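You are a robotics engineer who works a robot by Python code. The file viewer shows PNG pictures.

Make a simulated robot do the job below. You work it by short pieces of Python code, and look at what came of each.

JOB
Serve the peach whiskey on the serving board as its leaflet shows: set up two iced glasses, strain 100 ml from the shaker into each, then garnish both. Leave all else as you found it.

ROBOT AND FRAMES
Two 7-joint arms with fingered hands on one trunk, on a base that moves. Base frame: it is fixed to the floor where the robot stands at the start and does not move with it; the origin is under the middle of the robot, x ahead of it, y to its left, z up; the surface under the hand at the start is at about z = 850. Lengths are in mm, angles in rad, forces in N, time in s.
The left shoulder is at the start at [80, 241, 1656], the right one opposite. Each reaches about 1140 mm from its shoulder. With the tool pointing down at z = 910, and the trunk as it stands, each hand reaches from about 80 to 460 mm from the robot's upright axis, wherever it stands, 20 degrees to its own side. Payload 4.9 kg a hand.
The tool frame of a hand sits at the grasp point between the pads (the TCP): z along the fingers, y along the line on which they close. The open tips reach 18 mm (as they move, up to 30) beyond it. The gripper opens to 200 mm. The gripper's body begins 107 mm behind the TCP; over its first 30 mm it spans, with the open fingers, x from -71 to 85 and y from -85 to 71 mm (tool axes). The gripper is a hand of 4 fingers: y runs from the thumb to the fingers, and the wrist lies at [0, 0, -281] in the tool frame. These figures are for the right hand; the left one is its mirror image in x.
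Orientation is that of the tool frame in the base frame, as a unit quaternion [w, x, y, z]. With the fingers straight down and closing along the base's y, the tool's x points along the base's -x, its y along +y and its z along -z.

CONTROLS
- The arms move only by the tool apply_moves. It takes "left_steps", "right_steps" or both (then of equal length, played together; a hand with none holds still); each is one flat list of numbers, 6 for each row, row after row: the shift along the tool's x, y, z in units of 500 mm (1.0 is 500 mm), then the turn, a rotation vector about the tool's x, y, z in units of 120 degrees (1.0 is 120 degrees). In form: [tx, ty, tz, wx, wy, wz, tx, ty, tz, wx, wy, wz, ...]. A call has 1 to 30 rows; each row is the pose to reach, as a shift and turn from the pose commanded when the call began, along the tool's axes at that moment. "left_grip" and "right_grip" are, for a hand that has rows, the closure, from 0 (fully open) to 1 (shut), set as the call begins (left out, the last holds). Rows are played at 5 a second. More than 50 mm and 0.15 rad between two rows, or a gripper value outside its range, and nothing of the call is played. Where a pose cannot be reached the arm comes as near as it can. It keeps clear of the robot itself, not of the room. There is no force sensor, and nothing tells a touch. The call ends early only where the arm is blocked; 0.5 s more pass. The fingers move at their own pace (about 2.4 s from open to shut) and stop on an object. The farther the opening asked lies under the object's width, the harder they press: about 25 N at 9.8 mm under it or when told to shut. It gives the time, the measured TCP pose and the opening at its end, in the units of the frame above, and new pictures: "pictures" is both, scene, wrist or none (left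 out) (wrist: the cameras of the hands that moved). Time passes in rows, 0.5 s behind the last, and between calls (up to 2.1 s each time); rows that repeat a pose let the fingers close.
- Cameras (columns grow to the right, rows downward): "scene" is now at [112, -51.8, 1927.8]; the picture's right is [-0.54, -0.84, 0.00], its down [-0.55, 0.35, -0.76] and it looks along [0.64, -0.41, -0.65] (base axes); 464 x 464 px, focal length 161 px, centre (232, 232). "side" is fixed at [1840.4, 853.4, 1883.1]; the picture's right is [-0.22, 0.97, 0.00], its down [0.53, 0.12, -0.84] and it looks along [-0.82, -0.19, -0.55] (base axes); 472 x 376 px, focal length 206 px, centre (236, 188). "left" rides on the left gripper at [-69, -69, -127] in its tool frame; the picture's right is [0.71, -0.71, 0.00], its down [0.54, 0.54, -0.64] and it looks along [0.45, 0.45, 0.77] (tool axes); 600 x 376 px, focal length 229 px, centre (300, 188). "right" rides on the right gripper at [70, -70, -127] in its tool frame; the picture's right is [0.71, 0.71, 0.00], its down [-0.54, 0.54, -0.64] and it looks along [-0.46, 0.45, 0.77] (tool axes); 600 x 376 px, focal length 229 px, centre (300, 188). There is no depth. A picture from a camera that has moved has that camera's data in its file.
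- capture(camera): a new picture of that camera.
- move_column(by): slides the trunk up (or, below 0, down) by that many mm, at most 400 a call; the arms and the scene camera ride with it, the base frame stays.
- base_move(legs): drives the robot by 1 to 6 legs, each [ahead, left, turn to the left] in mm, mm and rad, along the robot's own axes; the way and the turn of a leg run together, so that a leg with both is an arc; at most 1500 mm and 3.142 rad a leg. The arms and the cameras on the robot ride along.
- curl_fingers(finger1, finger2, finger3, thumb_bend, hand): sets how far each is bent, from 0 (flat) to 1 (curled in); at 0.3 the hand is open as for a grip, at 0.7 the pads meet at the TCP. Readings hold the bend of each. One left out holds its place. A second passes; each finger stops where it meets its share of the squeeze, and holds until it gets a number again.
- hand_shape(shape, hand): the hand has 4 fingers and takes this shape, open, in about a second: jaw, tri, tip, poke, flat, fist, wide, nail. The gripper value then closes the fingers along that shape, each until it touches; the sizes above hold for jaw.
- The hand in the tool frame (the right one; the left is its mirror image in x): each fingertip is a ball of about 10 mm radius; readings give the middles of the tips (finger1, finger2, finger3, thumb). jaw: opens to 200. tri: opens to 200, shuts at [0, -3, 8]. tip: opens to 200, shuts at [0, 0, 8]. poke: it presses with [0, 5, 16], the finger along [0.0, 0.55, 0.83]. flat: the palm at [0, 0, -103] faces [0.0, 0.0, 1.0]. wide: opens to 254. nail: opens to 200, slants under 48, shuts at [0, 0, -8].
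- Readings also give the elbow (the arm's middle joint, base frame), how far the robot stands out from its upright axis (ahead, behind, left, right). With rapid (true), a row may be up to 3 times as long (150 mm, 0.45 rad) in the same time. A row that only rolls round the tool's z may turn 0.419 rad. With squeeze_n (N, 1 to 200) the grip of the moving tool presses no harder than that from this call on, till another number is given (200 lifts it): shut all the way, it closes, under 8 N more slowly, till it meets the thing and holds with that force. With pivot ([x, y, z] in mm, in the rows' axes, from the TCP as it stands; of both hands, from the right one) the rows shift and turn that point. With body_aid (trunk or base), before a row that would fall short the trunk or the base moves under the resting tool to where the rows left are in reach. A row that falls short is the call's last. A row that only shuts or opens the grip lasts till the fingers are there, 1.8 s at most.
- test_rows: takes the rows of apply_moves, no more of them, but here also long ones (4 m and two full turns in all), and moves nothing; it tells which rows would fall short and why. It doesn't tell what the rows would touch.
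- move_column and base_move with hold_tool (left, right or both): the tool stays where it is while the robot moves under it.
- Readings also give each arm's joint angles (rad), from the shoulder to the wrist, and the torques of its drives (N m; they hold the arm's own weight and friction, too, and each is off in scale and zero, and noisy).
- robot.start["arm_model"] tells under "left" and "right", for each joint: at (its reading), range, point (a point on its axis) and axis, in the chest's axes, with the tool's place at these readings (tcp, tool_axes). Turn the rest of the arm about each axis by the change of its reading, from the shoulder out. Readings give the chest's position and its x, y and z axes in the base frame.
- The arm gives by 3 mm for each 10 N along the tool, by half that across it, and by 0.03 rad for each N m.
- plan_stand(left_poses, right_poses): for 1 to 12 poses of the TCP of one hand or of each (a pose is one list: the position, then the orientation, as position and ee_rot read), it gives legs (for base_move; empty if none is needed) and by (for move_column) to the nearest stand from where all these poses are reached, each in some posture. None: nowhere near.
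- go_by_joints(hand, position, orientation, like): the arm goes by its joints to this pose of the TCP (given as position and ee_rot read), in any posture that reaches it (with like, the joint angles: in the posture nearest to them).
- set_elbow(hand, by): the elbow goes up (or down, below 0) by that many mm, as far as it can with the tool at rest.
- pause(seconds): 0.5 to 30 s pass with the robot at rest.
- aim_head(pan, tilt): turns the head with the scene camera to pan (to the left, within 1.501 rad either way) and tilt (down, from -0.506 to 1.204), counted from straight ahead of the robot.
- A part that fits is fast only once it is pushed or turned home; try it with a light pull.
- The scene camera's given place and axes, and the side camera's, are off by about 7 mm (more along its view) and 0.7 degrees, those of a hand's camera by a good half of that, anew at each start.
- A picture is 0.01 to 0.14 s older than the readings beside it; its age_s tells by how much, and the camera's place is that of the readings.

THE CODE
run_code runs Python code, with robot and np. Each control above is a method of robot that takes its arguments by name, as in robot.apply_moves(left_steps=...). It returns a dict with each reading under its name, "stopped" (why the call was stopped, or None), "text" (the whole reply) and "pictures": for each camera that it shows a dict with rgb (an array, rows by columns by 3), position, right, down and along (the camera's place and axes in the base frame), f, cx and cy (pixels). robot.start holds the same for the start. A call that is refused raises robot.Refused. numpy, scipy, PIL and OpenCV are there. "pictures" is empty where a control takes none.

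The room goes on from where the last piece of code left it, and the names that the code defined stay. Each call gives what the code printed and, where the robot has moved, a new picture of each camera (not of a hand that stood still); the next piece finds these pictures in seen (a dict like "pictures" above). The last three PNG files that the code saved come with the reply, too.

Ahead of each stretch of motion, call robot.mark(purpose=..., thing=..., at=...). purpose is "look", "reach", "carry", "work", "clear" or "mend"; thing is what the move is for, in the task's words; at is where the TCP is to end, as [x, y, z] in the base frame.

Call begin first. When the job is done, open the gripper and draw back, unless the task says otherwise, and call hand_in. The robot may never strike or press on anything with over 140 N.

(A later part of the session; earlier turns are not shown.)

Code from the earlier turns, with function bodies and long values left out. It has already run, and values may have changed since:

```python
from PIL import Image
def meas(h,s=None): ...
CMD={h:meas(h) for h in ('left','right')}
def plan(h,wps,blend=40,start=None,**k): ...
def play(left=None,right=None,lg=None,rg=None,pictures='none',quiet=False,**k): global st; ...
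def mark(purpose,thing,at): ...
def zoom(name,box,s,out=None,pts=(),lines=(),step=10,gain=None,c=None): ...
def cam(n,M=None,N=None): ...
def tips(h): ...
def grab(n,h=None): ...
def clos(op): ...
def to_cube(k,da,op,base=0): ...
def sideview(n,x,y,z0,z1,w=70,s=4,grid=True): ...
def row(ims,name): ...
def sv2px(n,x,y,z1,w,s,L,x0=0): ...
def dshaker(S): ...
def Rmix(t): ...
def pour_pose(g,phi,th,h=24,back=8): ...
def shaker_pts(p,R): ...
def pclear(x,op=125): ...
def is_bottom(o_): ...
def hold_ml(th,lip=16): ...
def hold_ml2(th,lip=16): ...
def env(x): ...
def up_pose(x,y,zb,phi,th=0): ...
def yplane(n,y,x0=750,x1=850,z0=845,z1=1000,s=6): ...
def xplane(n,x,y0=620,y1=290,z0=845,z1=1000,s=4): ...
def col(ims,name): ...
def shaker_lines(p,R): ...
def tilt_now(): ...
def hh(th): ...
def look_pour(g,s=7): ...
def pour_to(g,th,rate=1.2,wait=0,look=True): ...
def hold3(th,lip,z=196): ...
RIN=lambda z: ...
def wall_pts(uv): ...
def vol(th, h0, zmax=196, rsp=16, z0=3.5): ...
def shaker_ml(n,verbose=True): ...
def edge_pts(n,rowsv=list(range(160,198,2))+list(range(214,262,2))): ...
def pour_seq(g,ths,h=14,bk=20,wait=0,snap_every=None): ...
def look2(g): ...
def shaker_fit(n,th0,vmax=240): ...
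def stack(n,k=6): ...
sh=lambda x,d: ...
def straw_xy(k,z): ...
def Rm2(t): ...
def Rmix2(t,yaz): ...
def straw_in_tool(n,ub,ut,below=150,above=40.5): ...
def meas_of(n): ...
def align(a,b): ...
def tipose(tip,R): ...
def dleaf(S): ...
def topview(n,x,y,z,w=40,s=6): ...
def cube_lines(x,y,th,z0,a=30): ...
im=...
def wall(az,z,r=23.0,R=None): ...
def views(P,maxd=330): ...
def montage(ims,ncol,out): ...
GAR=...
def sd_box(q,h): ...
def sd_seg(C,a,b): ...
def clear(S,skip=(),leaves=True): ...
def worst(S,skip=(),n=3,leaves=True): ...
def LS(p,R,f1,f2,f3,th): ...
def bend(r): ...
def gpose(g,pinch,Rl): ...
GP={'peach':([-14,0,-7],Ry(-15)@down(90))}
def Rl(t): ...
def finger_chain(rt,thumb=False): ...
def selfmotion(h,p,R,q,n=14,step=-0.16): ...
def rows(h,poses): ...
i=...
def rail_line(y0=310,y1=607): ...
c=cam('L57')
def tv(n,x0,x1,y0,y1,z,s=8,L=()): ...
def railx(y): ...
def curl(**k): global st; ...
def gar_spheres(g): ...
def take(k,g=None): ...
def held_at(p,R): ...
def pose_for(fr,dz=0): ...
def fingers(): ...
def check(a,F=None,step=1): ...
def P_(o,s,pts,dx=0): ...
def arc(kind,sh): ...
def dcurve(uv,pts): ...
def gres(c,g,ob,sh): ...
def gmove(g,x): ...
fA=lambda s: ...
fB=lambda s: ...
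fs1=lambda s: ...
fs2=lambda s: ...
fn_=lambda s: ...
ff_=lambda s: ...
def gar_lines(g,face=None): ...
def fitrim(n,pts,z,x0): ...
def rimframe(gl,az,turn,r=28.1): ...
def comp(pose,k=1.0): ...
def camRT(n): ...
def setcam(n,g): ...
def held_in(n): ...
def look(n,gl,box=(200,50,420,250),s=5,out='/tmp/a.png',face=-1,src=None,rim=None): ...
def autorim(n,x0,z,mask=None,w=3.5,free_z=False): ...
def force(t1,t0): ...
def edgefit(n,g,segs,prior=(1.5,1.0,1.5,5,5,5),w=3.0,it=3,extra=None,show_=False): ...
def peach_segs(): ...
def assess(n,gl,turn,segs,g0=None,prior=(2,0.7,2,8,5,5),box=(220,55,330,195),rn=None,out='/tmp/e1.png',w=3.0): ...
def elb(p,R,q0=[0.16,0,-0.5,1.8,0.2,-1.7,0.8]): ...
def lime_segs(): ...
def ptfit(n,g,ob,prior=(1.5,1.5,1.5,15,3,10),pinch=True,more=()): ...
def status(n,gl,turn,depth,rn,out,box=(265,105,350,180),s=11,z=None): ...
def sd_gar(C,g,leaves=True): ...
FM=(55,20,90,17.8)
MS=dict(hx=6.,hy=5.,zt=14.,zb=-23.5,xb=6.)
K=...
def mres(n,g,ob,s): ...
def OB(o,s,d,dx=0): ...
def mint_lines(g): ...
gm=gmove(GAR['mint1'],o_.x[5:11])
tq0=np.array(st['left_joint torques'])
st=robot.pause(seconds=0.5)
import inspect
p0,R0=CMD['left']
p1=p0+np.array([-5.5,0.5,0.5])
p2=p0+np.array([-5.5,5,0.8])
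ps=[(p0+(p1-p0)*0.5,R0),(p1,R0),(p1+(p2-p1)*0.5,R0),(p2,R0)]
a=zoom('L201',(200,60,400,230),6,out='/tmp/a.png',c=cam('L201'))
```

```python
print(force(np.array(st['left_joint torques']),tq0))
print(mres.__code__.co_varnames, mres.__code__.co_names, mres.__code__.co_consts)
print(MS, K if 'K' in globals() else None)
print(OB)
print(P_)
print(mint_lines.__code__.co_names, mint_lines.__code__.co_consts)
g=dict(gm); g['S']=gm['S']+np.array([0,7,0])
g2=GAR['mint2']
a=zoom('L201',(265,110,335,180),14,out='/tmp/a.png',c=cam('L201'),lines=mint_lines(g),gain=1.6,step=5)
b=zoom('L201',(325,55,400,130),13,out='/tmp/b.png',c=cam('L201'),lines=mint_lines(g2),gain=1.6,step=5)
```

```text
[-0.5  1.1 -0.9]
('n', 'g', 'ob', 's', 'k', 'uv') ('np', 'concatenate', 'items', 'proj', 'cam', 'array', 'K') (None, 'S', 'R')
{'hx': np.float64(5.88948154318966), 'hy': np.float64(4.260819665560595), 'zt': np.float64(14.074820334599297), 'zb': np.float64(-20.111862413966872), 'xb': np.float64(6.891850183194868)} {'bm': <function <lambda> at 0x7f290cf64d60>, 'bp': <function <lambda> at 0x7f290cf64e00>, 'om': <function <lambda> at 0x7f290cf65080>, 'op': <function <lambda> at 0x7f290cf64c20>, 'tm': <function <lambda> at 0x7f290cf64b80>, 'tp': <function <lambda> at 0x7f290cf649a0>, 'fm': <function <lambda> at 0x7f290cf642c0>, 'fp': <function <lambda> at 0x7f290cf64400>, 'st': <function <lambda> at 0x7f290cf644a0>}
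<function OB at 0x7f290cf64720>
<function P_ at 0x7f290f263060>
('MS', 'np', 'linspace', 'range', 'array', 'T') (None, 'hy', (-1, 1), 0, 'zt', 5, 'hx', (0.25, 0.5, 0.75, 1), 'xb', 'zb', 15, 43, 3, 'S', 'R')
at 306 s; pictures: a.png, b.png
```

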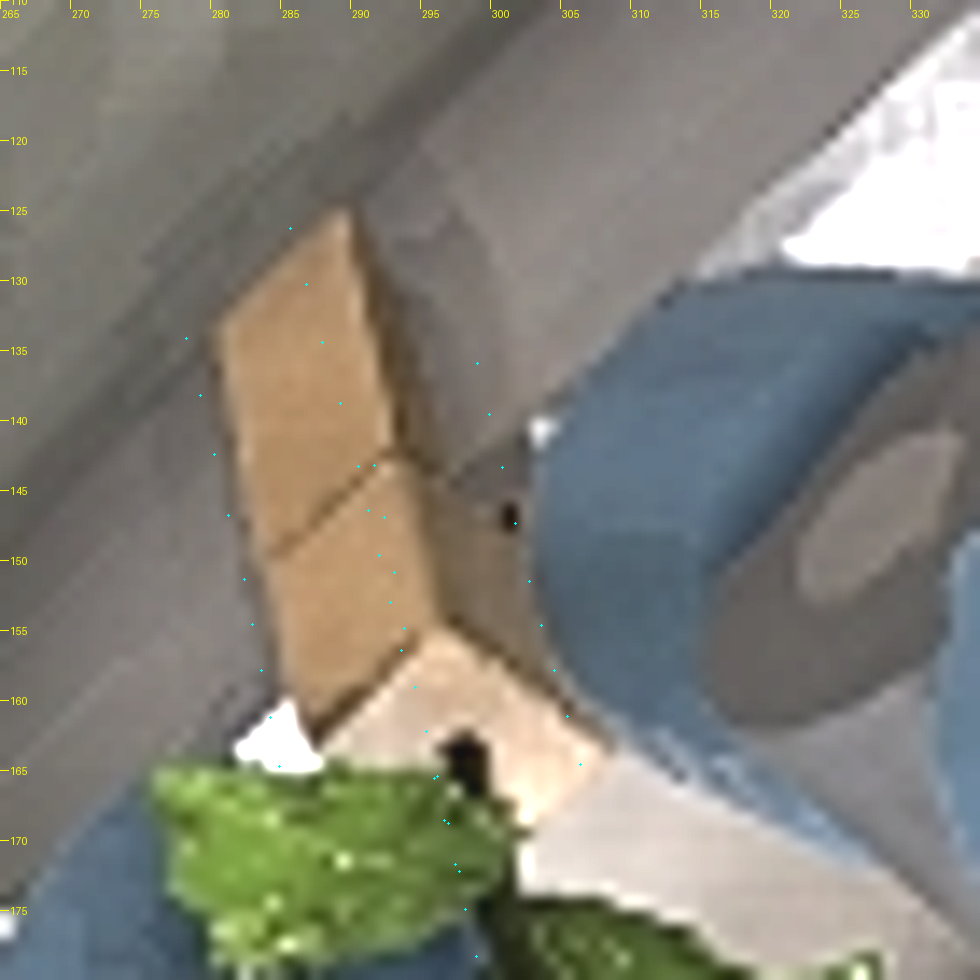

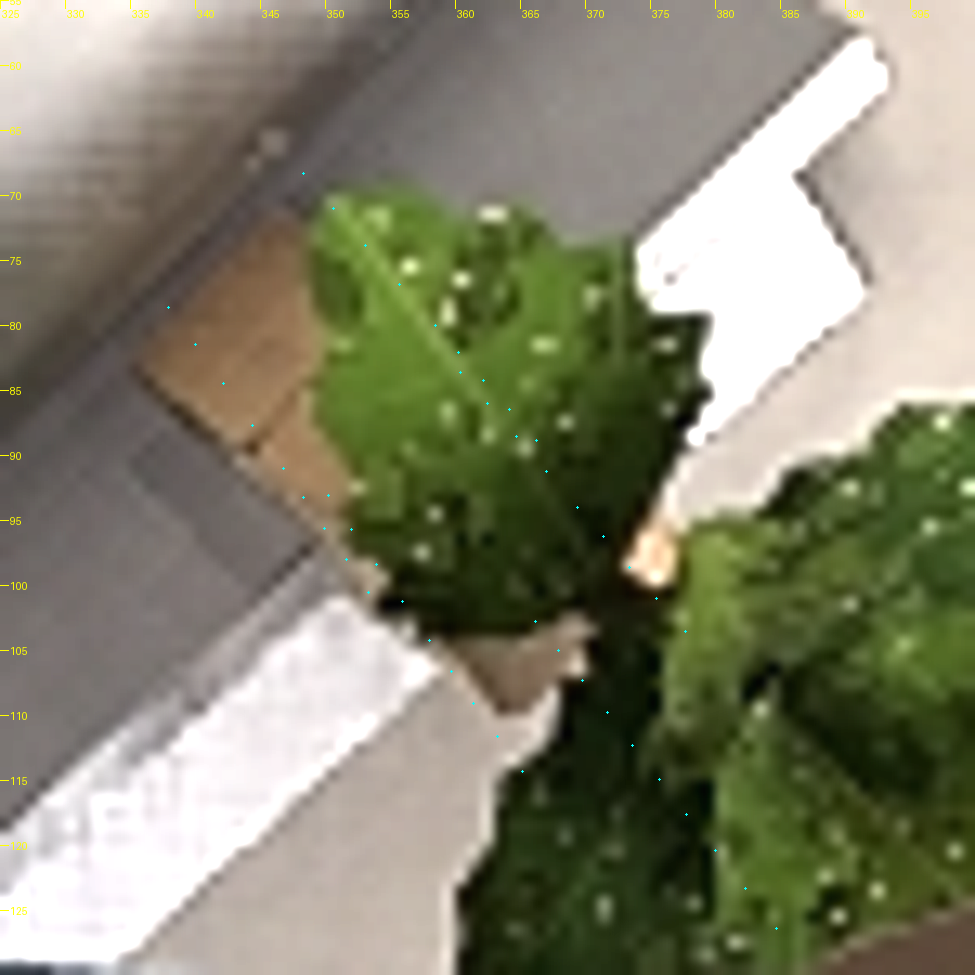

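```python
from scipy.optimize import least_squares
from scipy.spatial.transform import Rotation as Rot
print({k:np.round(f(MS),1) for k,f in K.items()})
def mfit(n,ob,g0,wS=(0.5,0.01,1.0),wR=0.02,fit_hy=False):
    def mk(x):
        g=dict(g0); g['S']=g0['S']+x[:3]; g['R']=Rot.from_rotvec(np.radians(x[3:6])).as_matrix()@g0['R']; return g
    def r(x):
        s=dict(MS)
        if fit_hy: s['hy']=MS['hy']+x[6]
        return np.concatenate([mres(n,mk(x),ob,s),np.array(wS)*x[:3],wR*x[3:6],[0.1*x[6]]])
    o=least_squares(r,np.zeros(7))
    g=mk(o.x)
    print(n,'S',np.round(g['S'],1),'rot',np.round(np.degrees(Rot.from_matrix(g['R']).as_rotvec()),1),'hy',round(MS['hy']+o.x[6],2),'res',np.round(o.fun[:-7],1))
    return g
ob={'bm':(289.8,124.5),'bp':(280.3,133.3),'om':(293.0,142.2),'op':(283.8,150.3),'tm':(296.0,154.7),'tp':(286.7,163.3),'fm':(309.0,163.7),'st':(298,164)}
g0=dict(kind='mint',S=np.array([790.9,389.0,890.8]),R=np.eye(3))
g1=mfit('L201',ob,g0); g1=mfit('L201',ob,g0,fit_hy=True)
T=tips('left')
```

```text
{'bm': array([  6.9,  -4.3, -20.1]), 'bp': array([  6.9,   4.3, -20.1]), 'om': array([ 5.9, -4.3,  0. ]), 'op': array([5.9, 4.3, 0. ]), 'tm': array([ 5.9, -4.3, 14.1]), 'tp': array([ 5.9,  4.3, 14.1]), 'fm': array([-5.9, -4.3, 14.1]), 'fp': array([-5.9,  4.3, 14.1]), 'st': array([ 0. ,  0. , 14.1])}
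L201 S [791.2 388.  891. ] rot [-1.1 -4.3 -0.3] hy 4.26 res [-1.1  0.7  0.6 -0.4  0.2 -0.2  0.8 -0.3  0.   0.4  0.2 -0.1 -0.5  0.2 -0.2 -0.4]
L201 S [791.1 388.1 890.8] rot [-1.4 -4.4 -0.3] hy 4.65 res [-0.7  0.3  0.3 -0.1  0.5 -0.4  0.4  0.1  0.3  0.2 -0.4  0.4 -0.2 -0.  -0.3 -0.3]
left tips tool [[-55.0, -0.4, 8.1], [-0.1, 12.5, 8.0], [89.3, 0.0, 8.1], [-0.2, -17.7, 8.9]] bend [0.52, 0.69, 0.38, 0.67]
at 306 s; pictures: none, as the robot has not moved
```

```python
p0,R0=CMD['left']
p1=p0+np.array([1.0,3.0,0]); p2=p0+np.array([3.2,5.0,0]); p3=p0+np.array([4.9,4.8,-0.1])
mark('mend','mint sprig',p3)
play(left=[(p1,R0),(p2,R0),(p3,R0)],pictures='wrist')
T=tips('left'); print(T)
print(force(np.array(st['left_joint torques']),tq0))
grab('L202')
a=zoom('L202',(265,110,335,180),14,out='/tmp/a.png',c=cam('L202'),gain=1.6,step=5)
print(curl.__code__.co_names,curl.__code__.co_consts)
```

```text
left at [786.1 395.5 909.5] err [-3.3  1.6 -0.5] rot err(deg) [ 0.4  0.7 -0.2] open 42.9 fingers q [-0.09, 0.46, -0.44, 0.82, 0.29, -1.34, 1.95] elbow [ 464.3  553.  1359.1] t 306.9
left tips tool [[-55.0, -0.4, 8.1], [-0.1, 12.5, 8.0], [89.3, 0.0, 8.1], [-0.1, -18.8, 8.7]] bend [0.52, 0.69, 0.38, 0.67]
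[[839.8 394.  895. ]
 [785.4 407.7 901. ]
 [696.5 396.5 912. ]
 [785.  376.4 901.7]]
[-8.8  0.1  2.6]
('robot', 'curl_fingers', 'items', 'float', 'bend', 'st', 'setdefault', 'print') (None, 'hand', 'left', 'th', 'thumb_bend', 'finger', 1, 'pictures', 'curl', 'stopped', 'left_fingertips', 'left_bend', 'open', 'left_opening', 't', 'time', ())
at 307 s; pictures: scene, left, side, a.png
```

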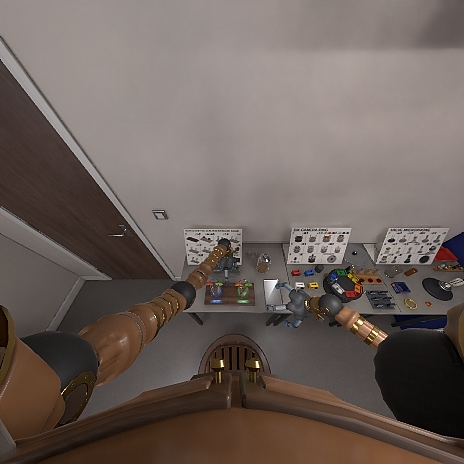

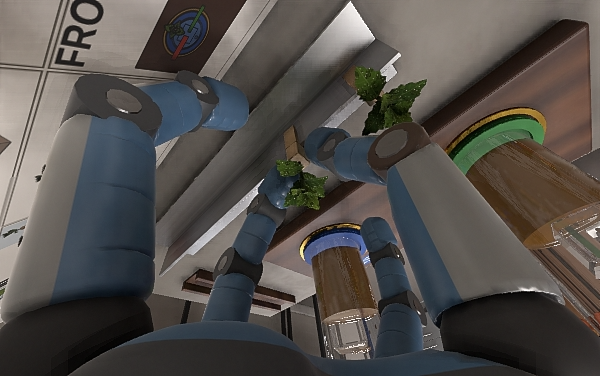

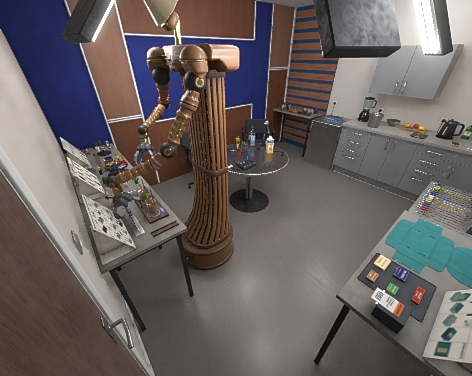

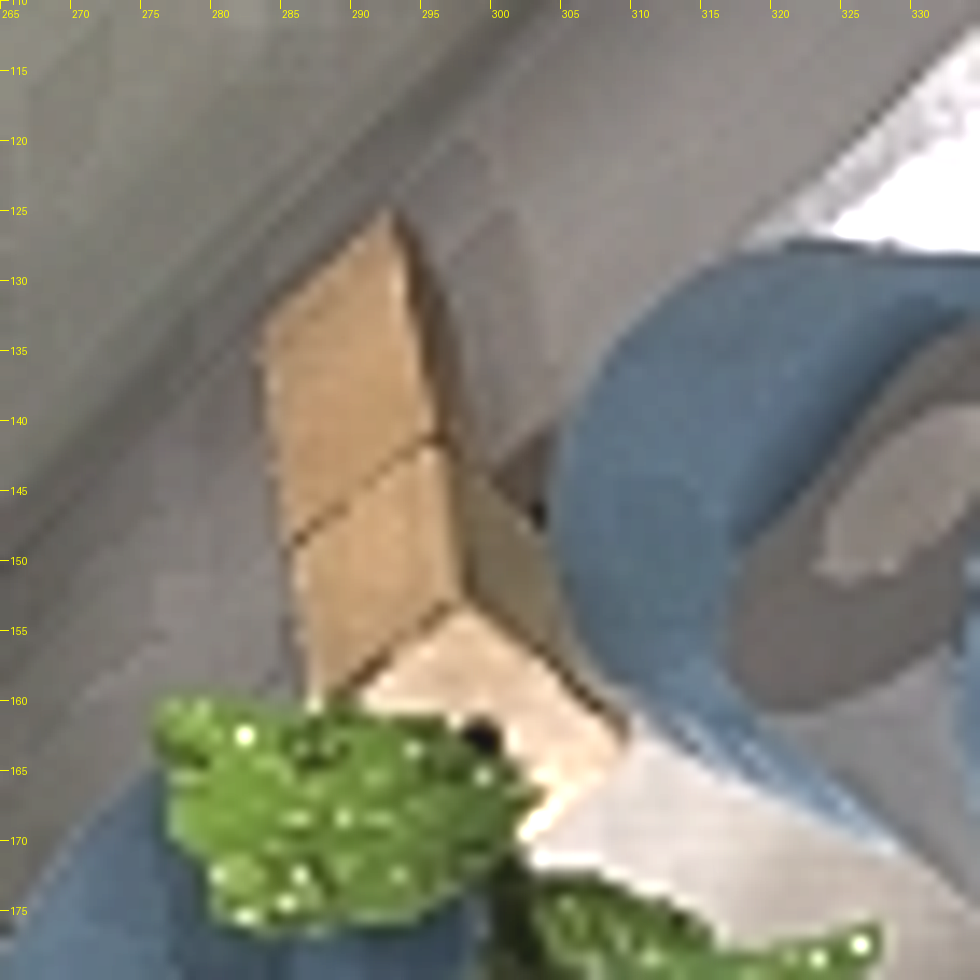

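```python
ob={'bm':(292.7,124.5),'bp':(283.3,133.2),'om':(296.3,141.0),'op':(285.7,149.2),'tm':(297.8,152.7),'fm':(310.0,162.3),'st':(299.3,162.8)}
g0=dict(kind='mint',S=np.array([790.9,393.0,890.8]),R=np.eye(3))
g2_=mfit('L202',ob,g0,fit_hy=True)
p,R=meas('left')
S_=LS(p,R,55,12.5,89.3,18.8)
try:
    print(worst(S_,(),8,True))
except Exception as e: print('ERR',e)
print(type(S_), (S_[:3] if isinstance(S_,list) else None))
grab('R202')
b=zoom('R202',(235,150,295,210),16,out='/tmp/b.png',c=cam('R202'),gain=1.5)
a=zoom('L202',(230,100,370,240),8,out='/tmp/a.png',c=cam('L202'),gain=1.8)
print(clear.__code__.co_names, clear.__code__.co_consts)
```

```text
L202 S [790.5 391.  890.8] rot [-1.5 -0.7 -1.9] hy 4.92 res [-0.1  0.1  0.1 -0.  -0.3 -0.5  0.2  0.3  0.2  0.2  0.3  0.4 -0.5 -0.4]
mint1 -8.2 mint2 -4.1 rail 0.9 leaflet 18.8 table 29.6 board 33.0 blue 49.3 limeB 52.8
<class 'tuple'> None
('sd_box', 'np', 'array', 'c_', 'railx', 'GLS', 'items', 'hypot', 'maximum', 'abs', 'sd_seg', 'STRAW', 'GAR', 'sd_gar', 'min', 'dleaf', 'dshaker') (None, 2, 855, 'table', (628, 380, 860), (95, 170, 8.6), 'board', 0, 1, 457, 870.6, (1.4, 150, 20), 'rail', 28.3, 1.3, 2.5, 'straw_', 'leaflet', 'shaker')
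at 307 s; pictures: b.png, a.png
```

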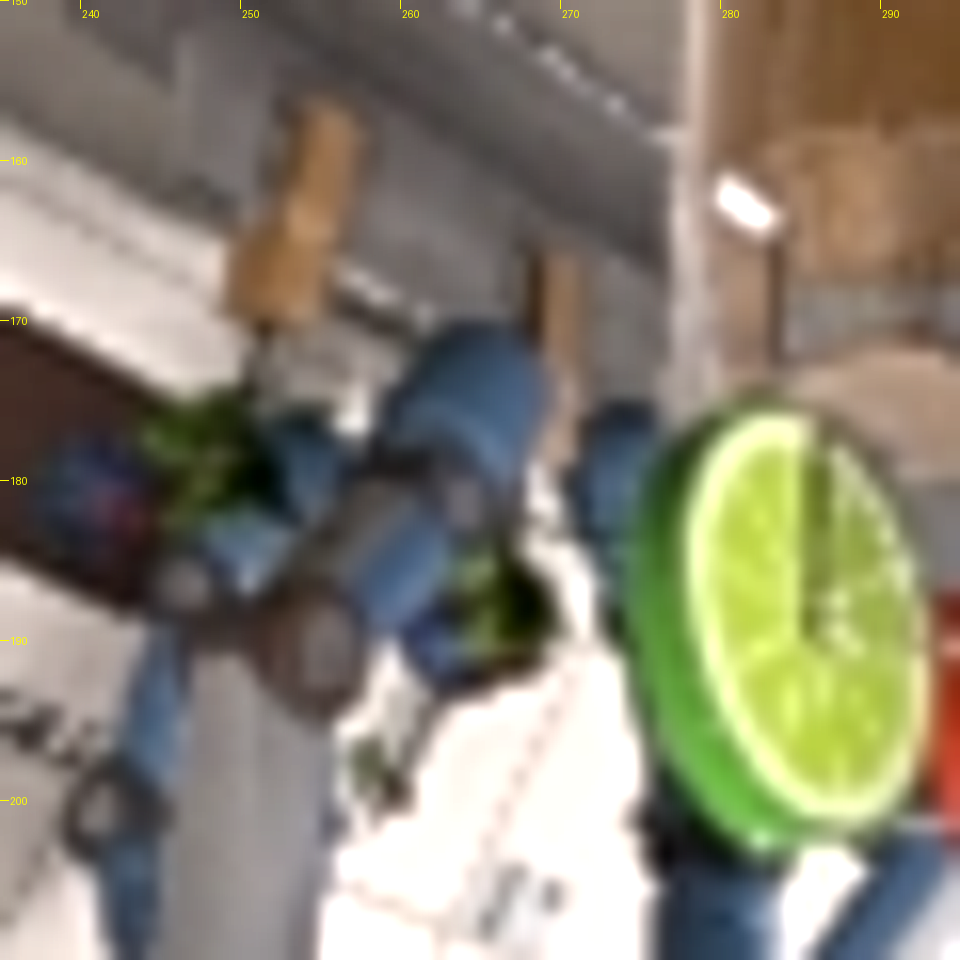

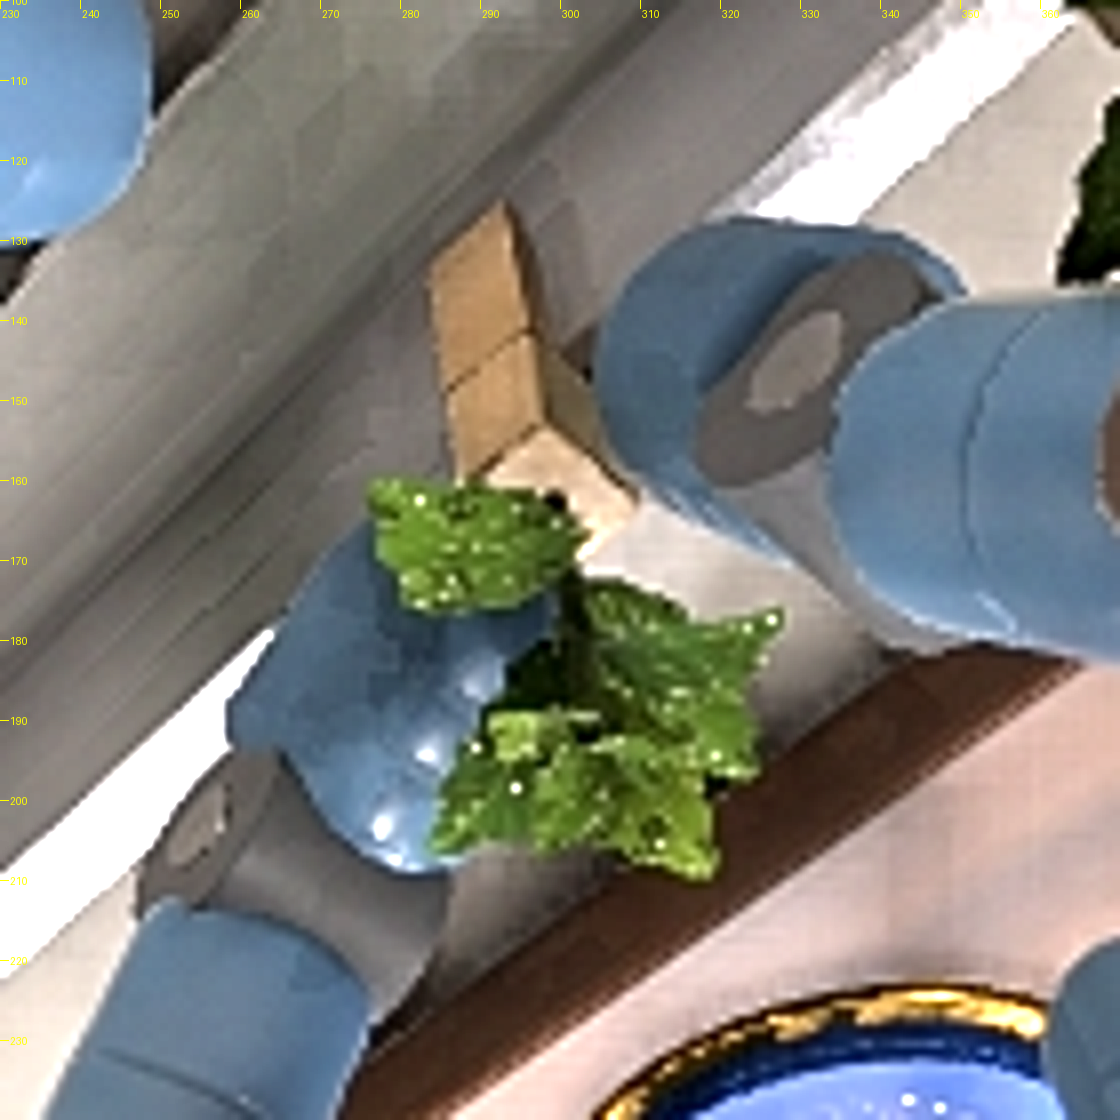

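```python
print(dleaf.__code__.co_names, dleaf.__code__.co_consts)
print([type(x) for x in S_],[np.shape(x) for x in S_])
P,r=S_[0],S_[1]
d=dleaf(P)-r
i=np.argsort(d)[:6]
for k in i: print(np.round(P[k],1),r[k],round(d[k],1), np.round(R.T@(P[k]-p),1))
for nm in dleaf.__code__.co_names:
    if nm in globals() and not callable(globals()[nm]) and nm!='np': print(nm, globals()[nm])
c=cam('L202'); print({k:(np.round(v,2) if k!='rgb' else None) for k,v in c.items()})
a=zoom('L202',(0,0,300,260),4,out='/tmp/a.png',c=cam('L202'),gain=1.5,step=20)
from PIL import Image
im=Image.fromarray(seen['side']['rgb']).crop((80,160,190,260)).resize((1100,1000),Image.BICUBIC); im.save('/tmp/b.png')
```

```text
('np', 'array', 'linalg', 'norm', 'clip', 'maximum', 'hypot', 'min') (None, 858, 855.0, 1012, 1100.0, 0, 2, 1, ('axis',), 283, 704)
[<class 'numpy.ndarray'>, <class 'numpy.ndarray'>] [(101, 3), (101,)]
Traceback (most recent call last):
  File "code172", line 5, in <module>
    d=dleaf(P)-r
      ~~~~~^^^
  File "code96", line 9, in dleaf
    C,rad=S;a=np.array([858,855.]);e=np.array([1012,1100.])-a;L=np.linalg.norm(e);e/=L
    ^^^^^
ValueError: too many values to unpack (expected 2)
at 307 s; pictures: none, as the robot has not moved
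```

```python
P,r=S_
d=np.array([dleaf((P[k:k+1],r[k:k+1])) for k in range(len(r))])
i=np.argsort(d)[:6]
for k in i: print(np.round(P[k],1),r[k],round(d[k],1), np.round(R.T@(P[k]-p),1))
c=cam('L202'); print({k:(np.round(v,2) if k!='rgb' else None) for k,v in c.items()})
a=zoom('L202',(0,0,300,260),4,out='/tmp/a.png',c=cam('L202'),gain=1.5,step=20,lines=[np.array([[858,y,855.] for y in np.linspace(283,704,200)]),P])
from PIL import Image
im=Image.fromarray(seen['side']['rgb']).crop((80,160,190,260)).resize((1100,1000),Image.BICUBIC); im.save('/tmp/b.png')
```

```text
[859.1 394.9 911.8] 10.5 18.8 [-72.2   0.  -10.8]
[859.1 394.9 911.8] 10.5 18.8 [-72.2   0.  -10.8]
[862.1 395.2 919.4] 10.9 19.9 [-74.3   0.  -18.8]
[855.2 394.8 908.4] 10.5 20.3 [-68.7   0.   -7.1]
[865.1 395.6 927.1] 11.3 21.0 [-76.4   0.  -26.8]
[851.4 394.7 905.1] 10.5 21.8 [-65.3   0.   -3.3]
Traceback (most recent call last):
  File "code173", line 6, in <module>
    c=cam('L202'); print({k:(np.round(v,2) if k!='rgb' else None) for k,v in c.items()})
                             ~~~~~~~~^^^^^
TypeError: unsupported operand type(s) for *: 'dict' and 'float'
at 307 s; pictures: none, as the robot has not moved
```

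```python
c=cam('L202'); print(list(c.keys()), np.round(c['position'],1) if 'position' in c else '')
a=zoom('L202',(0,0,400,260),4,out='/tmp/a.png',c=cam('L202'),gain=1.5,step=20,lines=[np.array([[858,y,855.] for y in np.linspace(283,704,400)]),P,np.array([[791,y,890.6] for y in np.linspace(310,607,300)])])
from PIL import Image
im=Image.fromarray(seen['side']['rgb']).crop((80,160,190,260)).resize((1100,1000),Image.BICUBIC); im.save('/tmp/b.png')
b=zoom('R202',(180,120,320,260),8,out='/tmp/c.png',c=cam('R202'),gain=1.3,lines=[np.array([[858,y,855.] for y in np.linspace(283,704,400)]),P,np.array([[791,y,890.6] for y in np.linspace(310,607,300)])])
```

```text
['position', 'right', 'down', 'along', 'f', 'cx', 'cy', 'age_s', 'rgb', 'st'] [ 863.1  335.8 1025.1]
at 307 s; pictures: a.png, b.png, c.png
```

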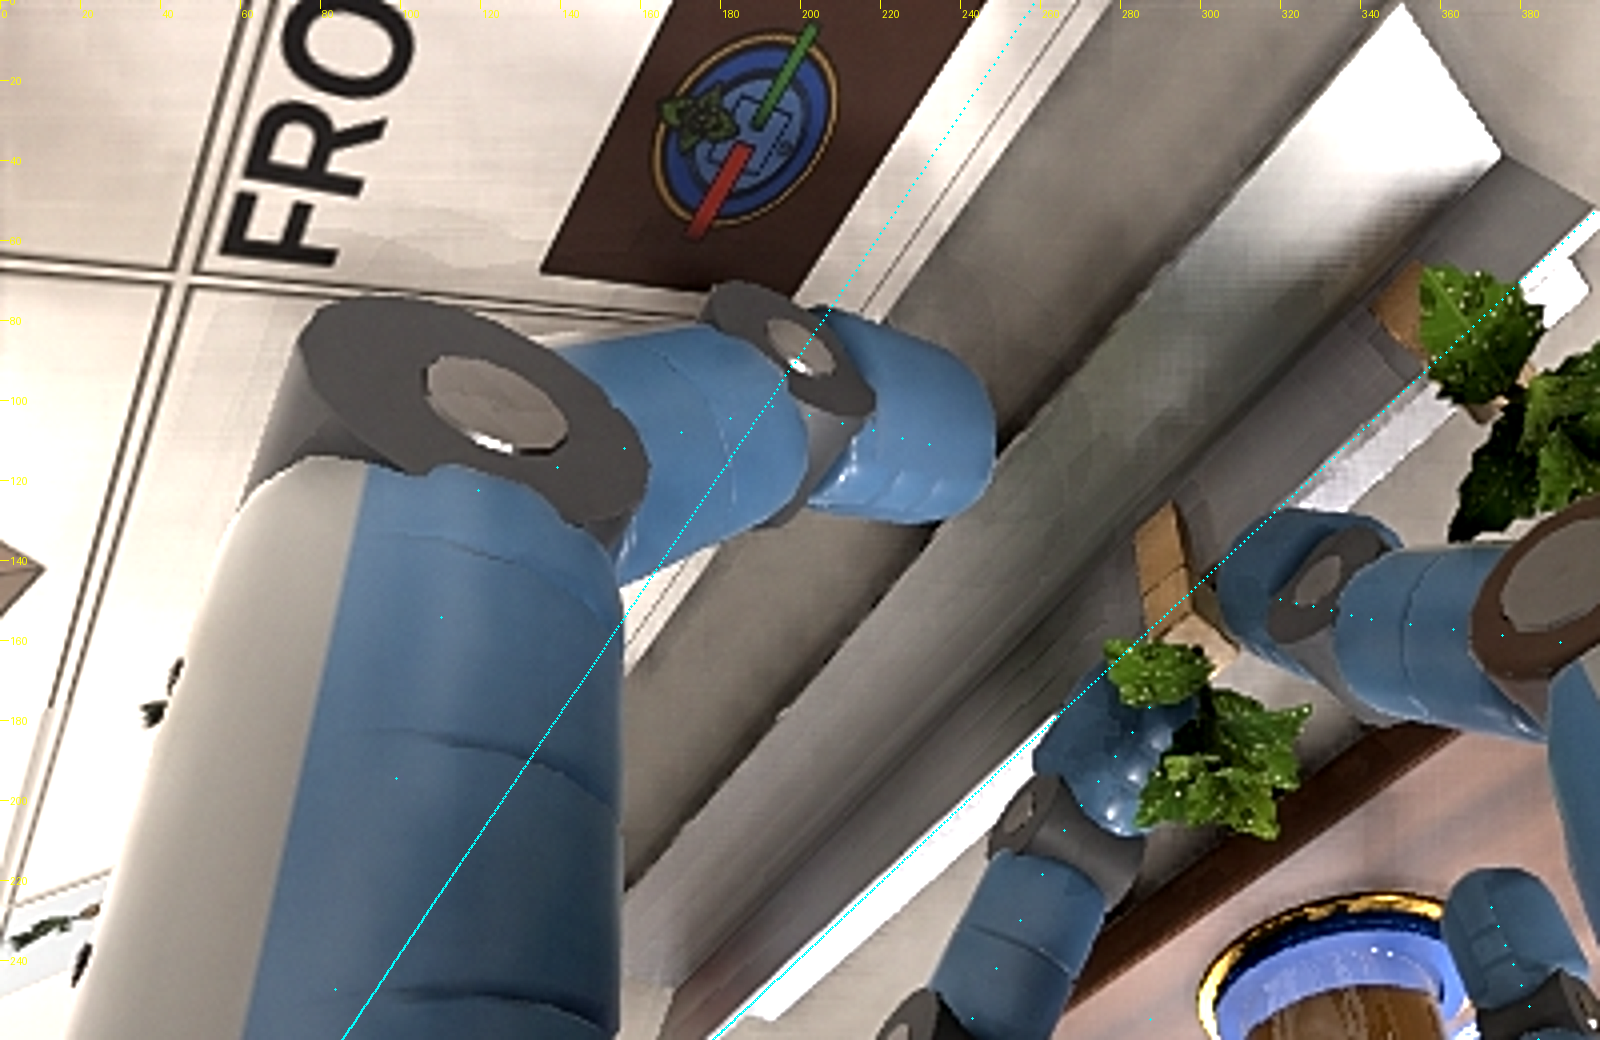

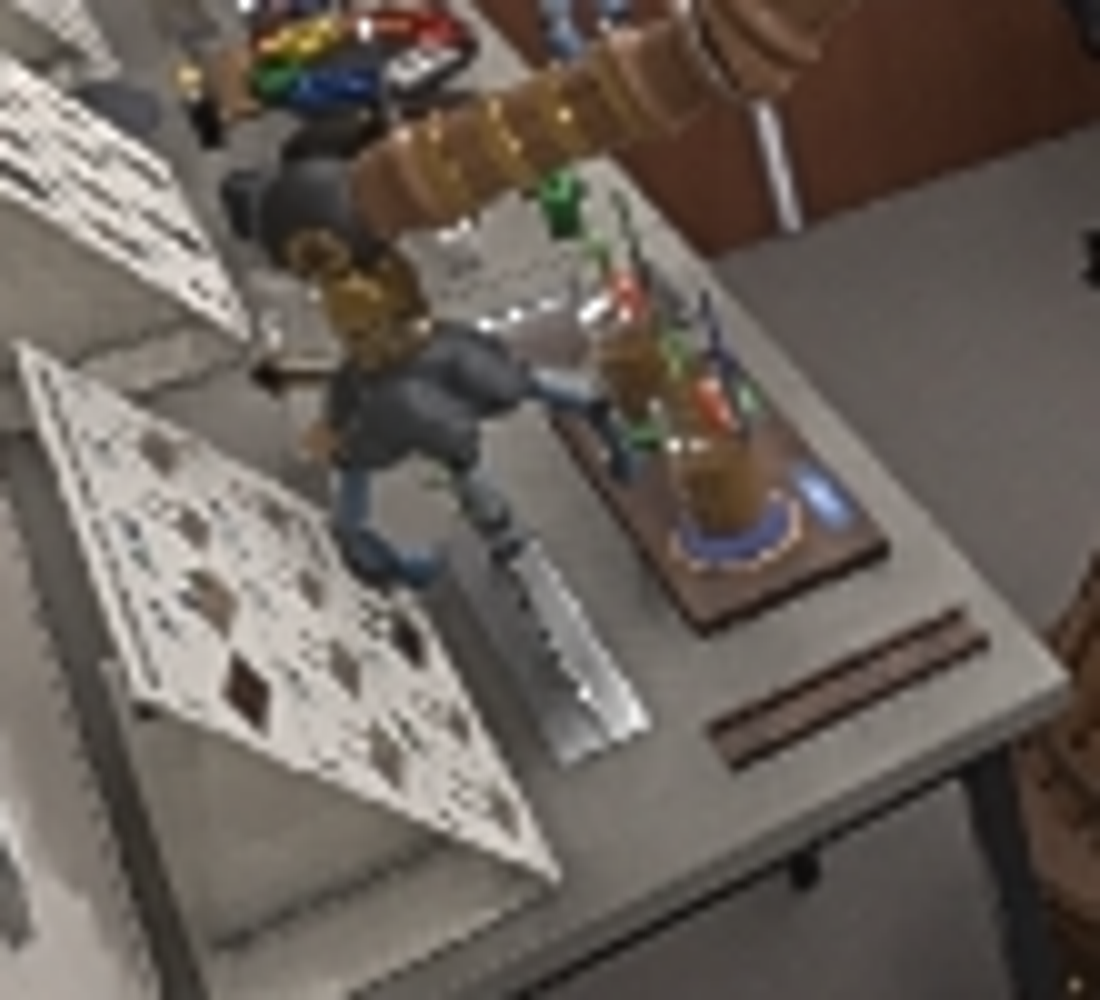

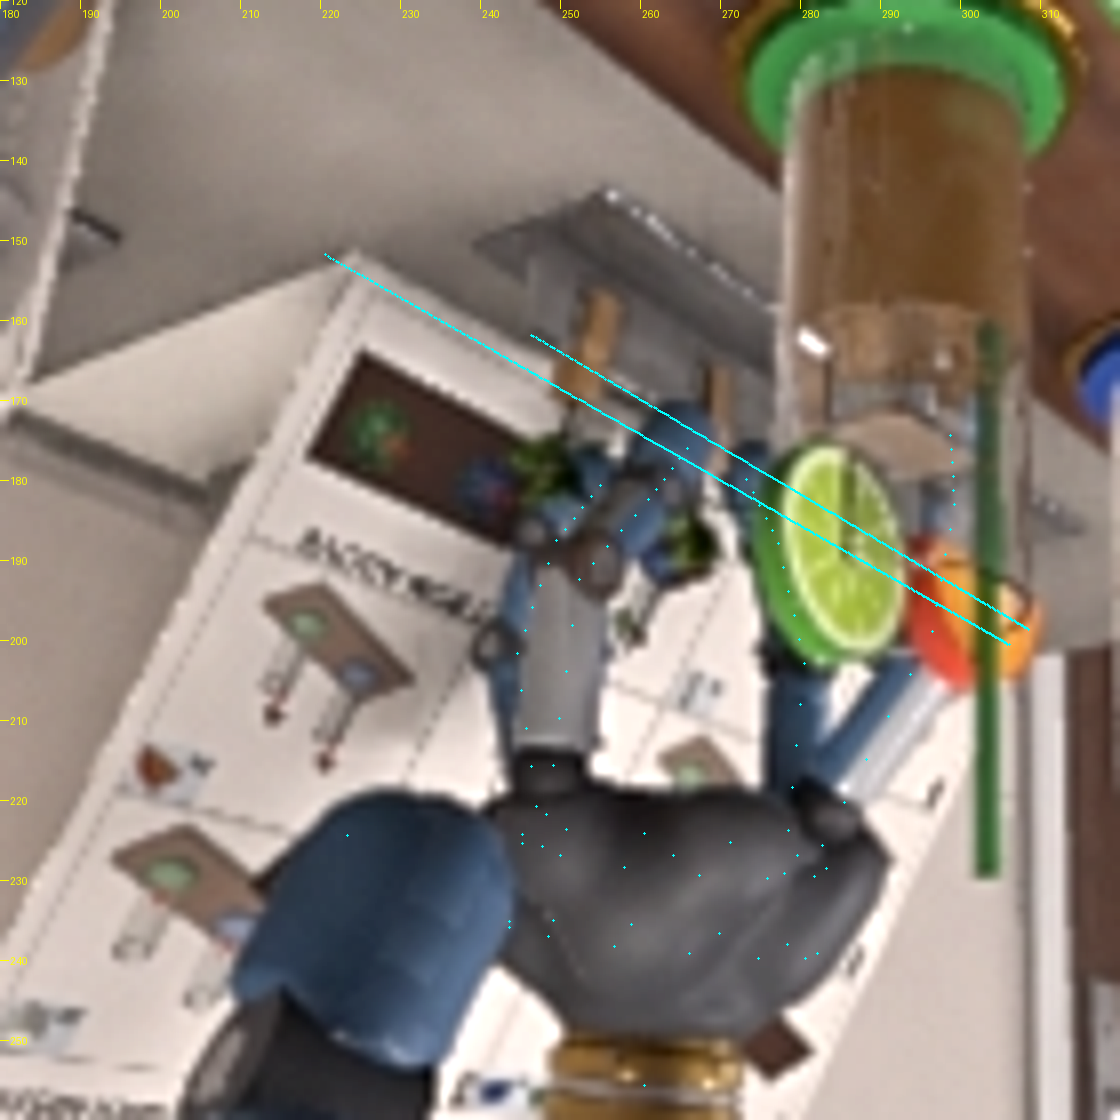

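```python
p0,R0=CMD['left']
pl=p0+np.array([-4.6,0,0])
ps=[(p0+np.array([-3.0,0,0]),R0),(pl+[0,0,1.5],R0),(pl+[0,0,6],R0),(pl+[0,0,14],R0),(pl+[0,0,25],R0),(pl+[0,0,36],R0),(pl+[0,0,44],R0)]
mark('carry','mint sprig',ps[-1][0])
play(left=ps,pictures='wrist')
T=tips('left')
print(force(np.array(st['left_joint torques']),tq0))
grab('L203'); grab('R203')
a=zoom('L203',(265,110,335,180),14,out='/tmp/a.png',c=cam('L203'),gain=1.6,step=5)
b=zoom('R203',(235,150,295,210),16,out='/tmp/b.png',c=cam('R203'),gain=1.5)
```

```text
left at [786.3 394.7 952.8] err [ 1.4  0.8 -1.2] rot err(deg) [ 0.5  0.2 -0. ] open 43.6 fingers q [-0.05, 0.39, -0.43, 1.04, 0.25, -1.48, 1.97] elbow [ 444.1  566.6 1346.4] t 308.7
left tips tool [[-55.0, -0.4, 8.1], [0.2, 12.2, 8.6], [89.3, 0.0, 8.1], [0.5, -20.2, 9.0]] bend [0.52, 0.69, 0.38, 0.67]
[-0.3  1.1  0.3]
at 309 s; pictures: scene, left, side, a.png, b.png
```

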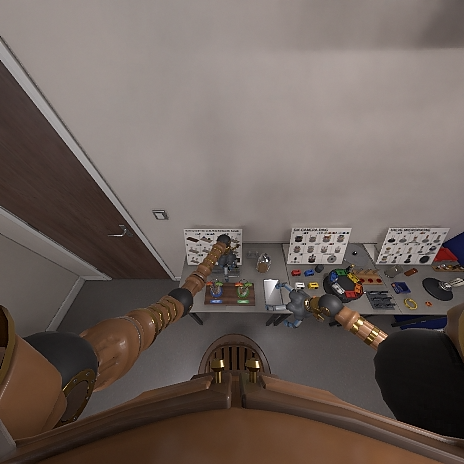

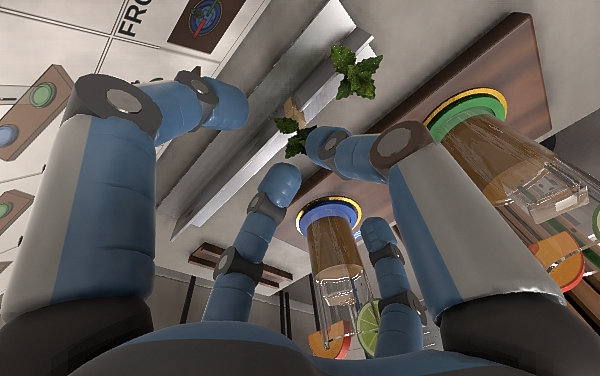

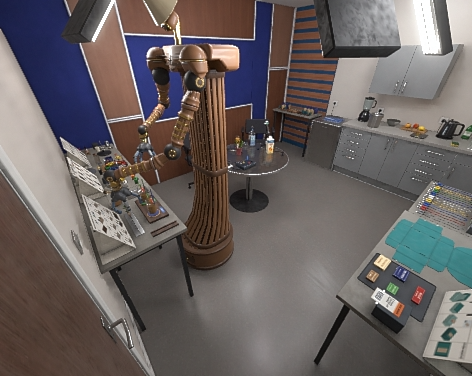

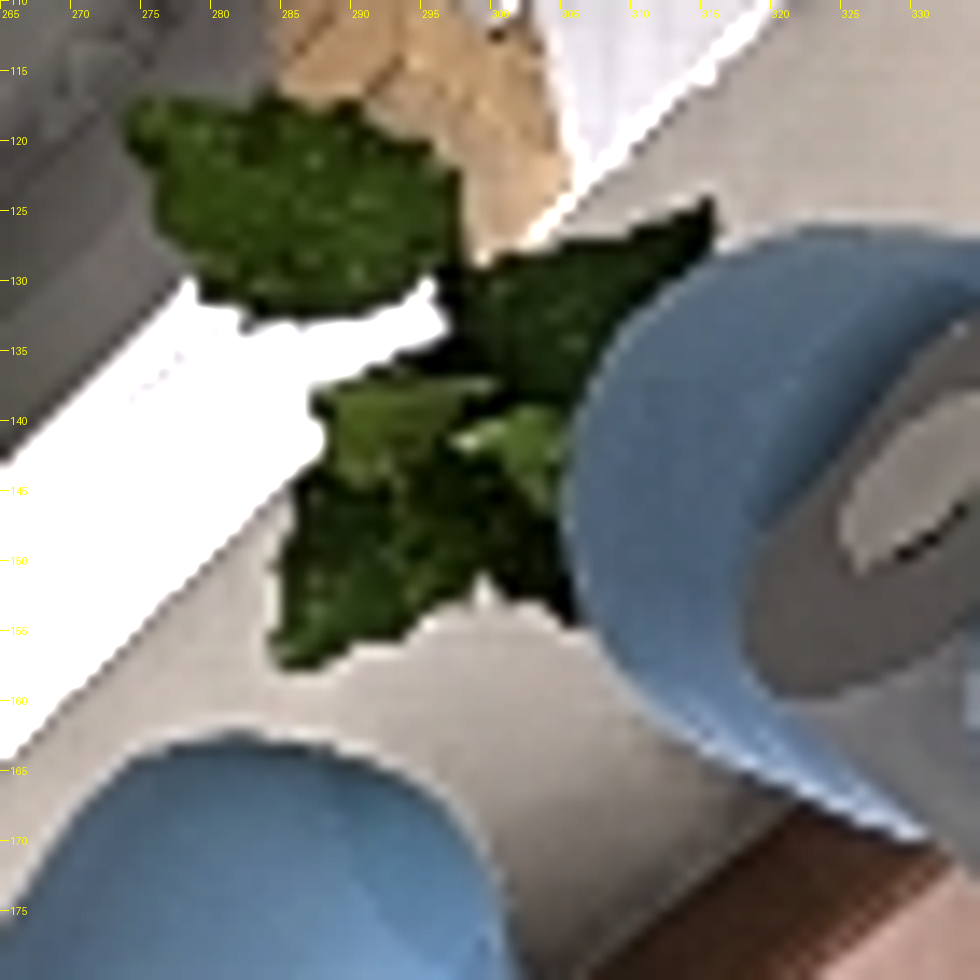

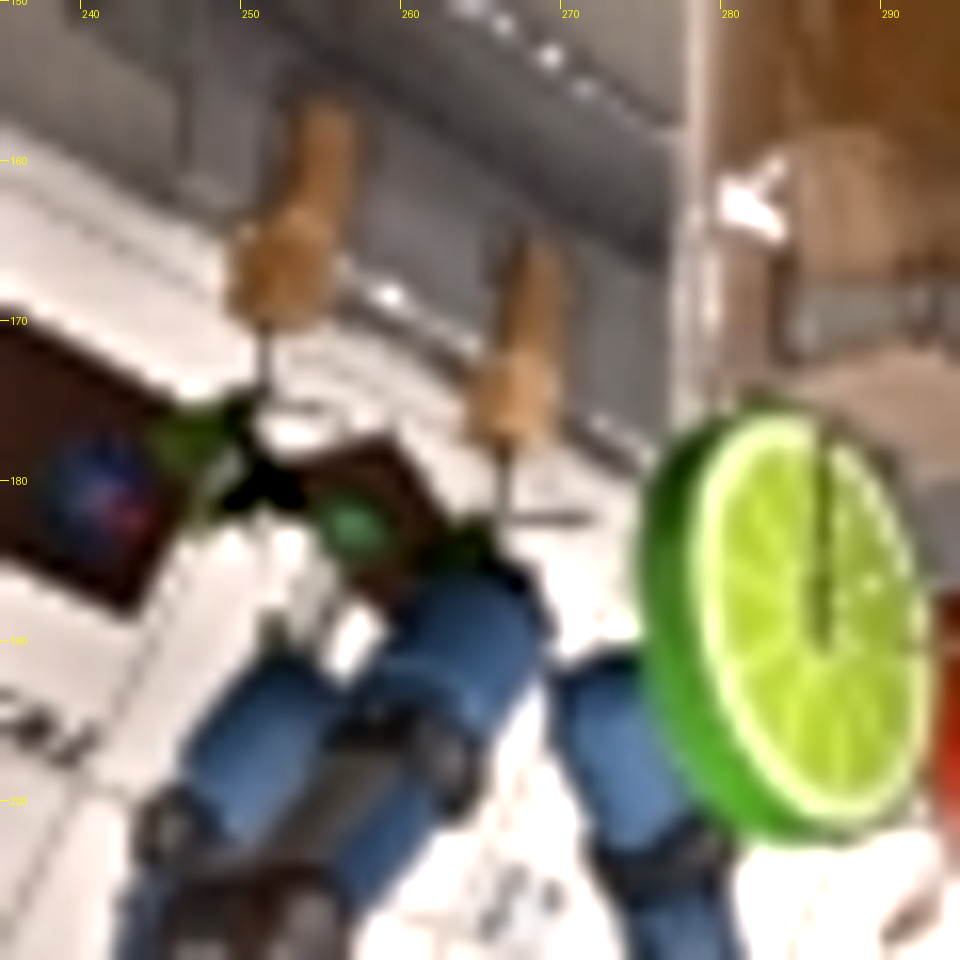

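```python
print(st['left_bend'], st['left_fingertips'], st['left_opening'])
print([ (r_,round(float(bend(r_)),4)) for r_ in (10,11,12.5,14.8,17.8,20,30,55,90)])
print(st['text'][:1500])
g=dict(kind='mint',S=np.array([790.5,391,890.8]),R=np.eye(3))
a=zoom('L203',(270,80,330,140),16,out='/tmp/a.png',c=cam('L203'),gain=1.3,step=5,lines=mint_lines(g))
b=zoom('R203',(235,150,295,210),16,out='/tmp/b.png',c=cam('R203'),gain=1.2,lines=mint_lines(g)+mint_lines(GAR['mint2']))
c_=zoom('L203',(320,35,390,105),14,out='/tmp/c.png',c=cam('L203'),gain=1.5,step=5,lines=mint_lines(GAR['mint2']))
```

```text
[0.52, 0.69, 0.38, 0.67] [[-55.0, -0.4, 8.1], [0.2, 12.2, 8.6], [89.3, 0.0, 8.1], [0.5, -20.2, 9.0]] 43.6
[(10, 0.7), (11, 0.696), (12.5, 0.69), (14.8, 0.6808), (17.8, 0.6688), (20, 0.66), (30, 0.62), (55, 0.52), (90, 0.38)]
time: 308.7
left_position: [864.0, -165.9, 952.8]
left_ee_rot: [-0.058, 0.326, 0.944, -0.003]
left_opening: 43.6
left_shape: fingers
left_bend: [0.52, 0.69, 0.38, 0.67]
left_fingertips: [[-55.0, -0.4, 8.1], [0.2, 12.2, 8.6], [89.3, 0.0, 8.1], [0.5, -20.2, 9.0]]
left_joint angles: [-0.052, 0.394, -0.431, 1.037, 0.25, -1.48, 1.969]
left_joint torques: [0.87, 24.41, 0.33, 11.87, 0.14, -0.27, -0.03]
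left_elbow: [697.3, 178.8, 1346.4]
right_position: [458.7, -231.9, 1097.3]
right_ee_rot: [0.197, 0.208, 0.95, 0.127]
right_opening: 145.2
right_shape: jaw
right_bend: [0.4, 0.4, 0.4, 0.42]
right_fingertips: [[84.0, 0.0, 8.2], [0.0, 85.1, 8.4], [-85.2, 0.8, 8.8], [0.5, -84.0, 7.9]]
right_joint angles: [-1.157, -1.051, 0.606, 2.231, 0.728, -0.866, -1.206]
right_joint torques: [-0.33, -14.5, 8.18, 12.04, 0.23, 0.89, 0.05]
right_elbow: [-53.0, -262.7, 1489.2]
left joints allow a turn about the tool's z of: [5.411, -1.047]
trunk travel left (down, up): [-759.0, 81.0]
robot x, y, heading: [339.7, 182.0, -0.652]
stands out: [734.0, 300.0, 320.0, 686.0]
chest position: [343.0, 175.3, 1741.3]
chest axes: [[0.7986, -0.6019, -0.0024], [0.6019, 0.7986, 0.0017], [0.0009, -0.0028, 1.0]]
head pan, tilt: [0.0, 0.901]
at 309 s; pictures: a.png, b.png, c.png
```

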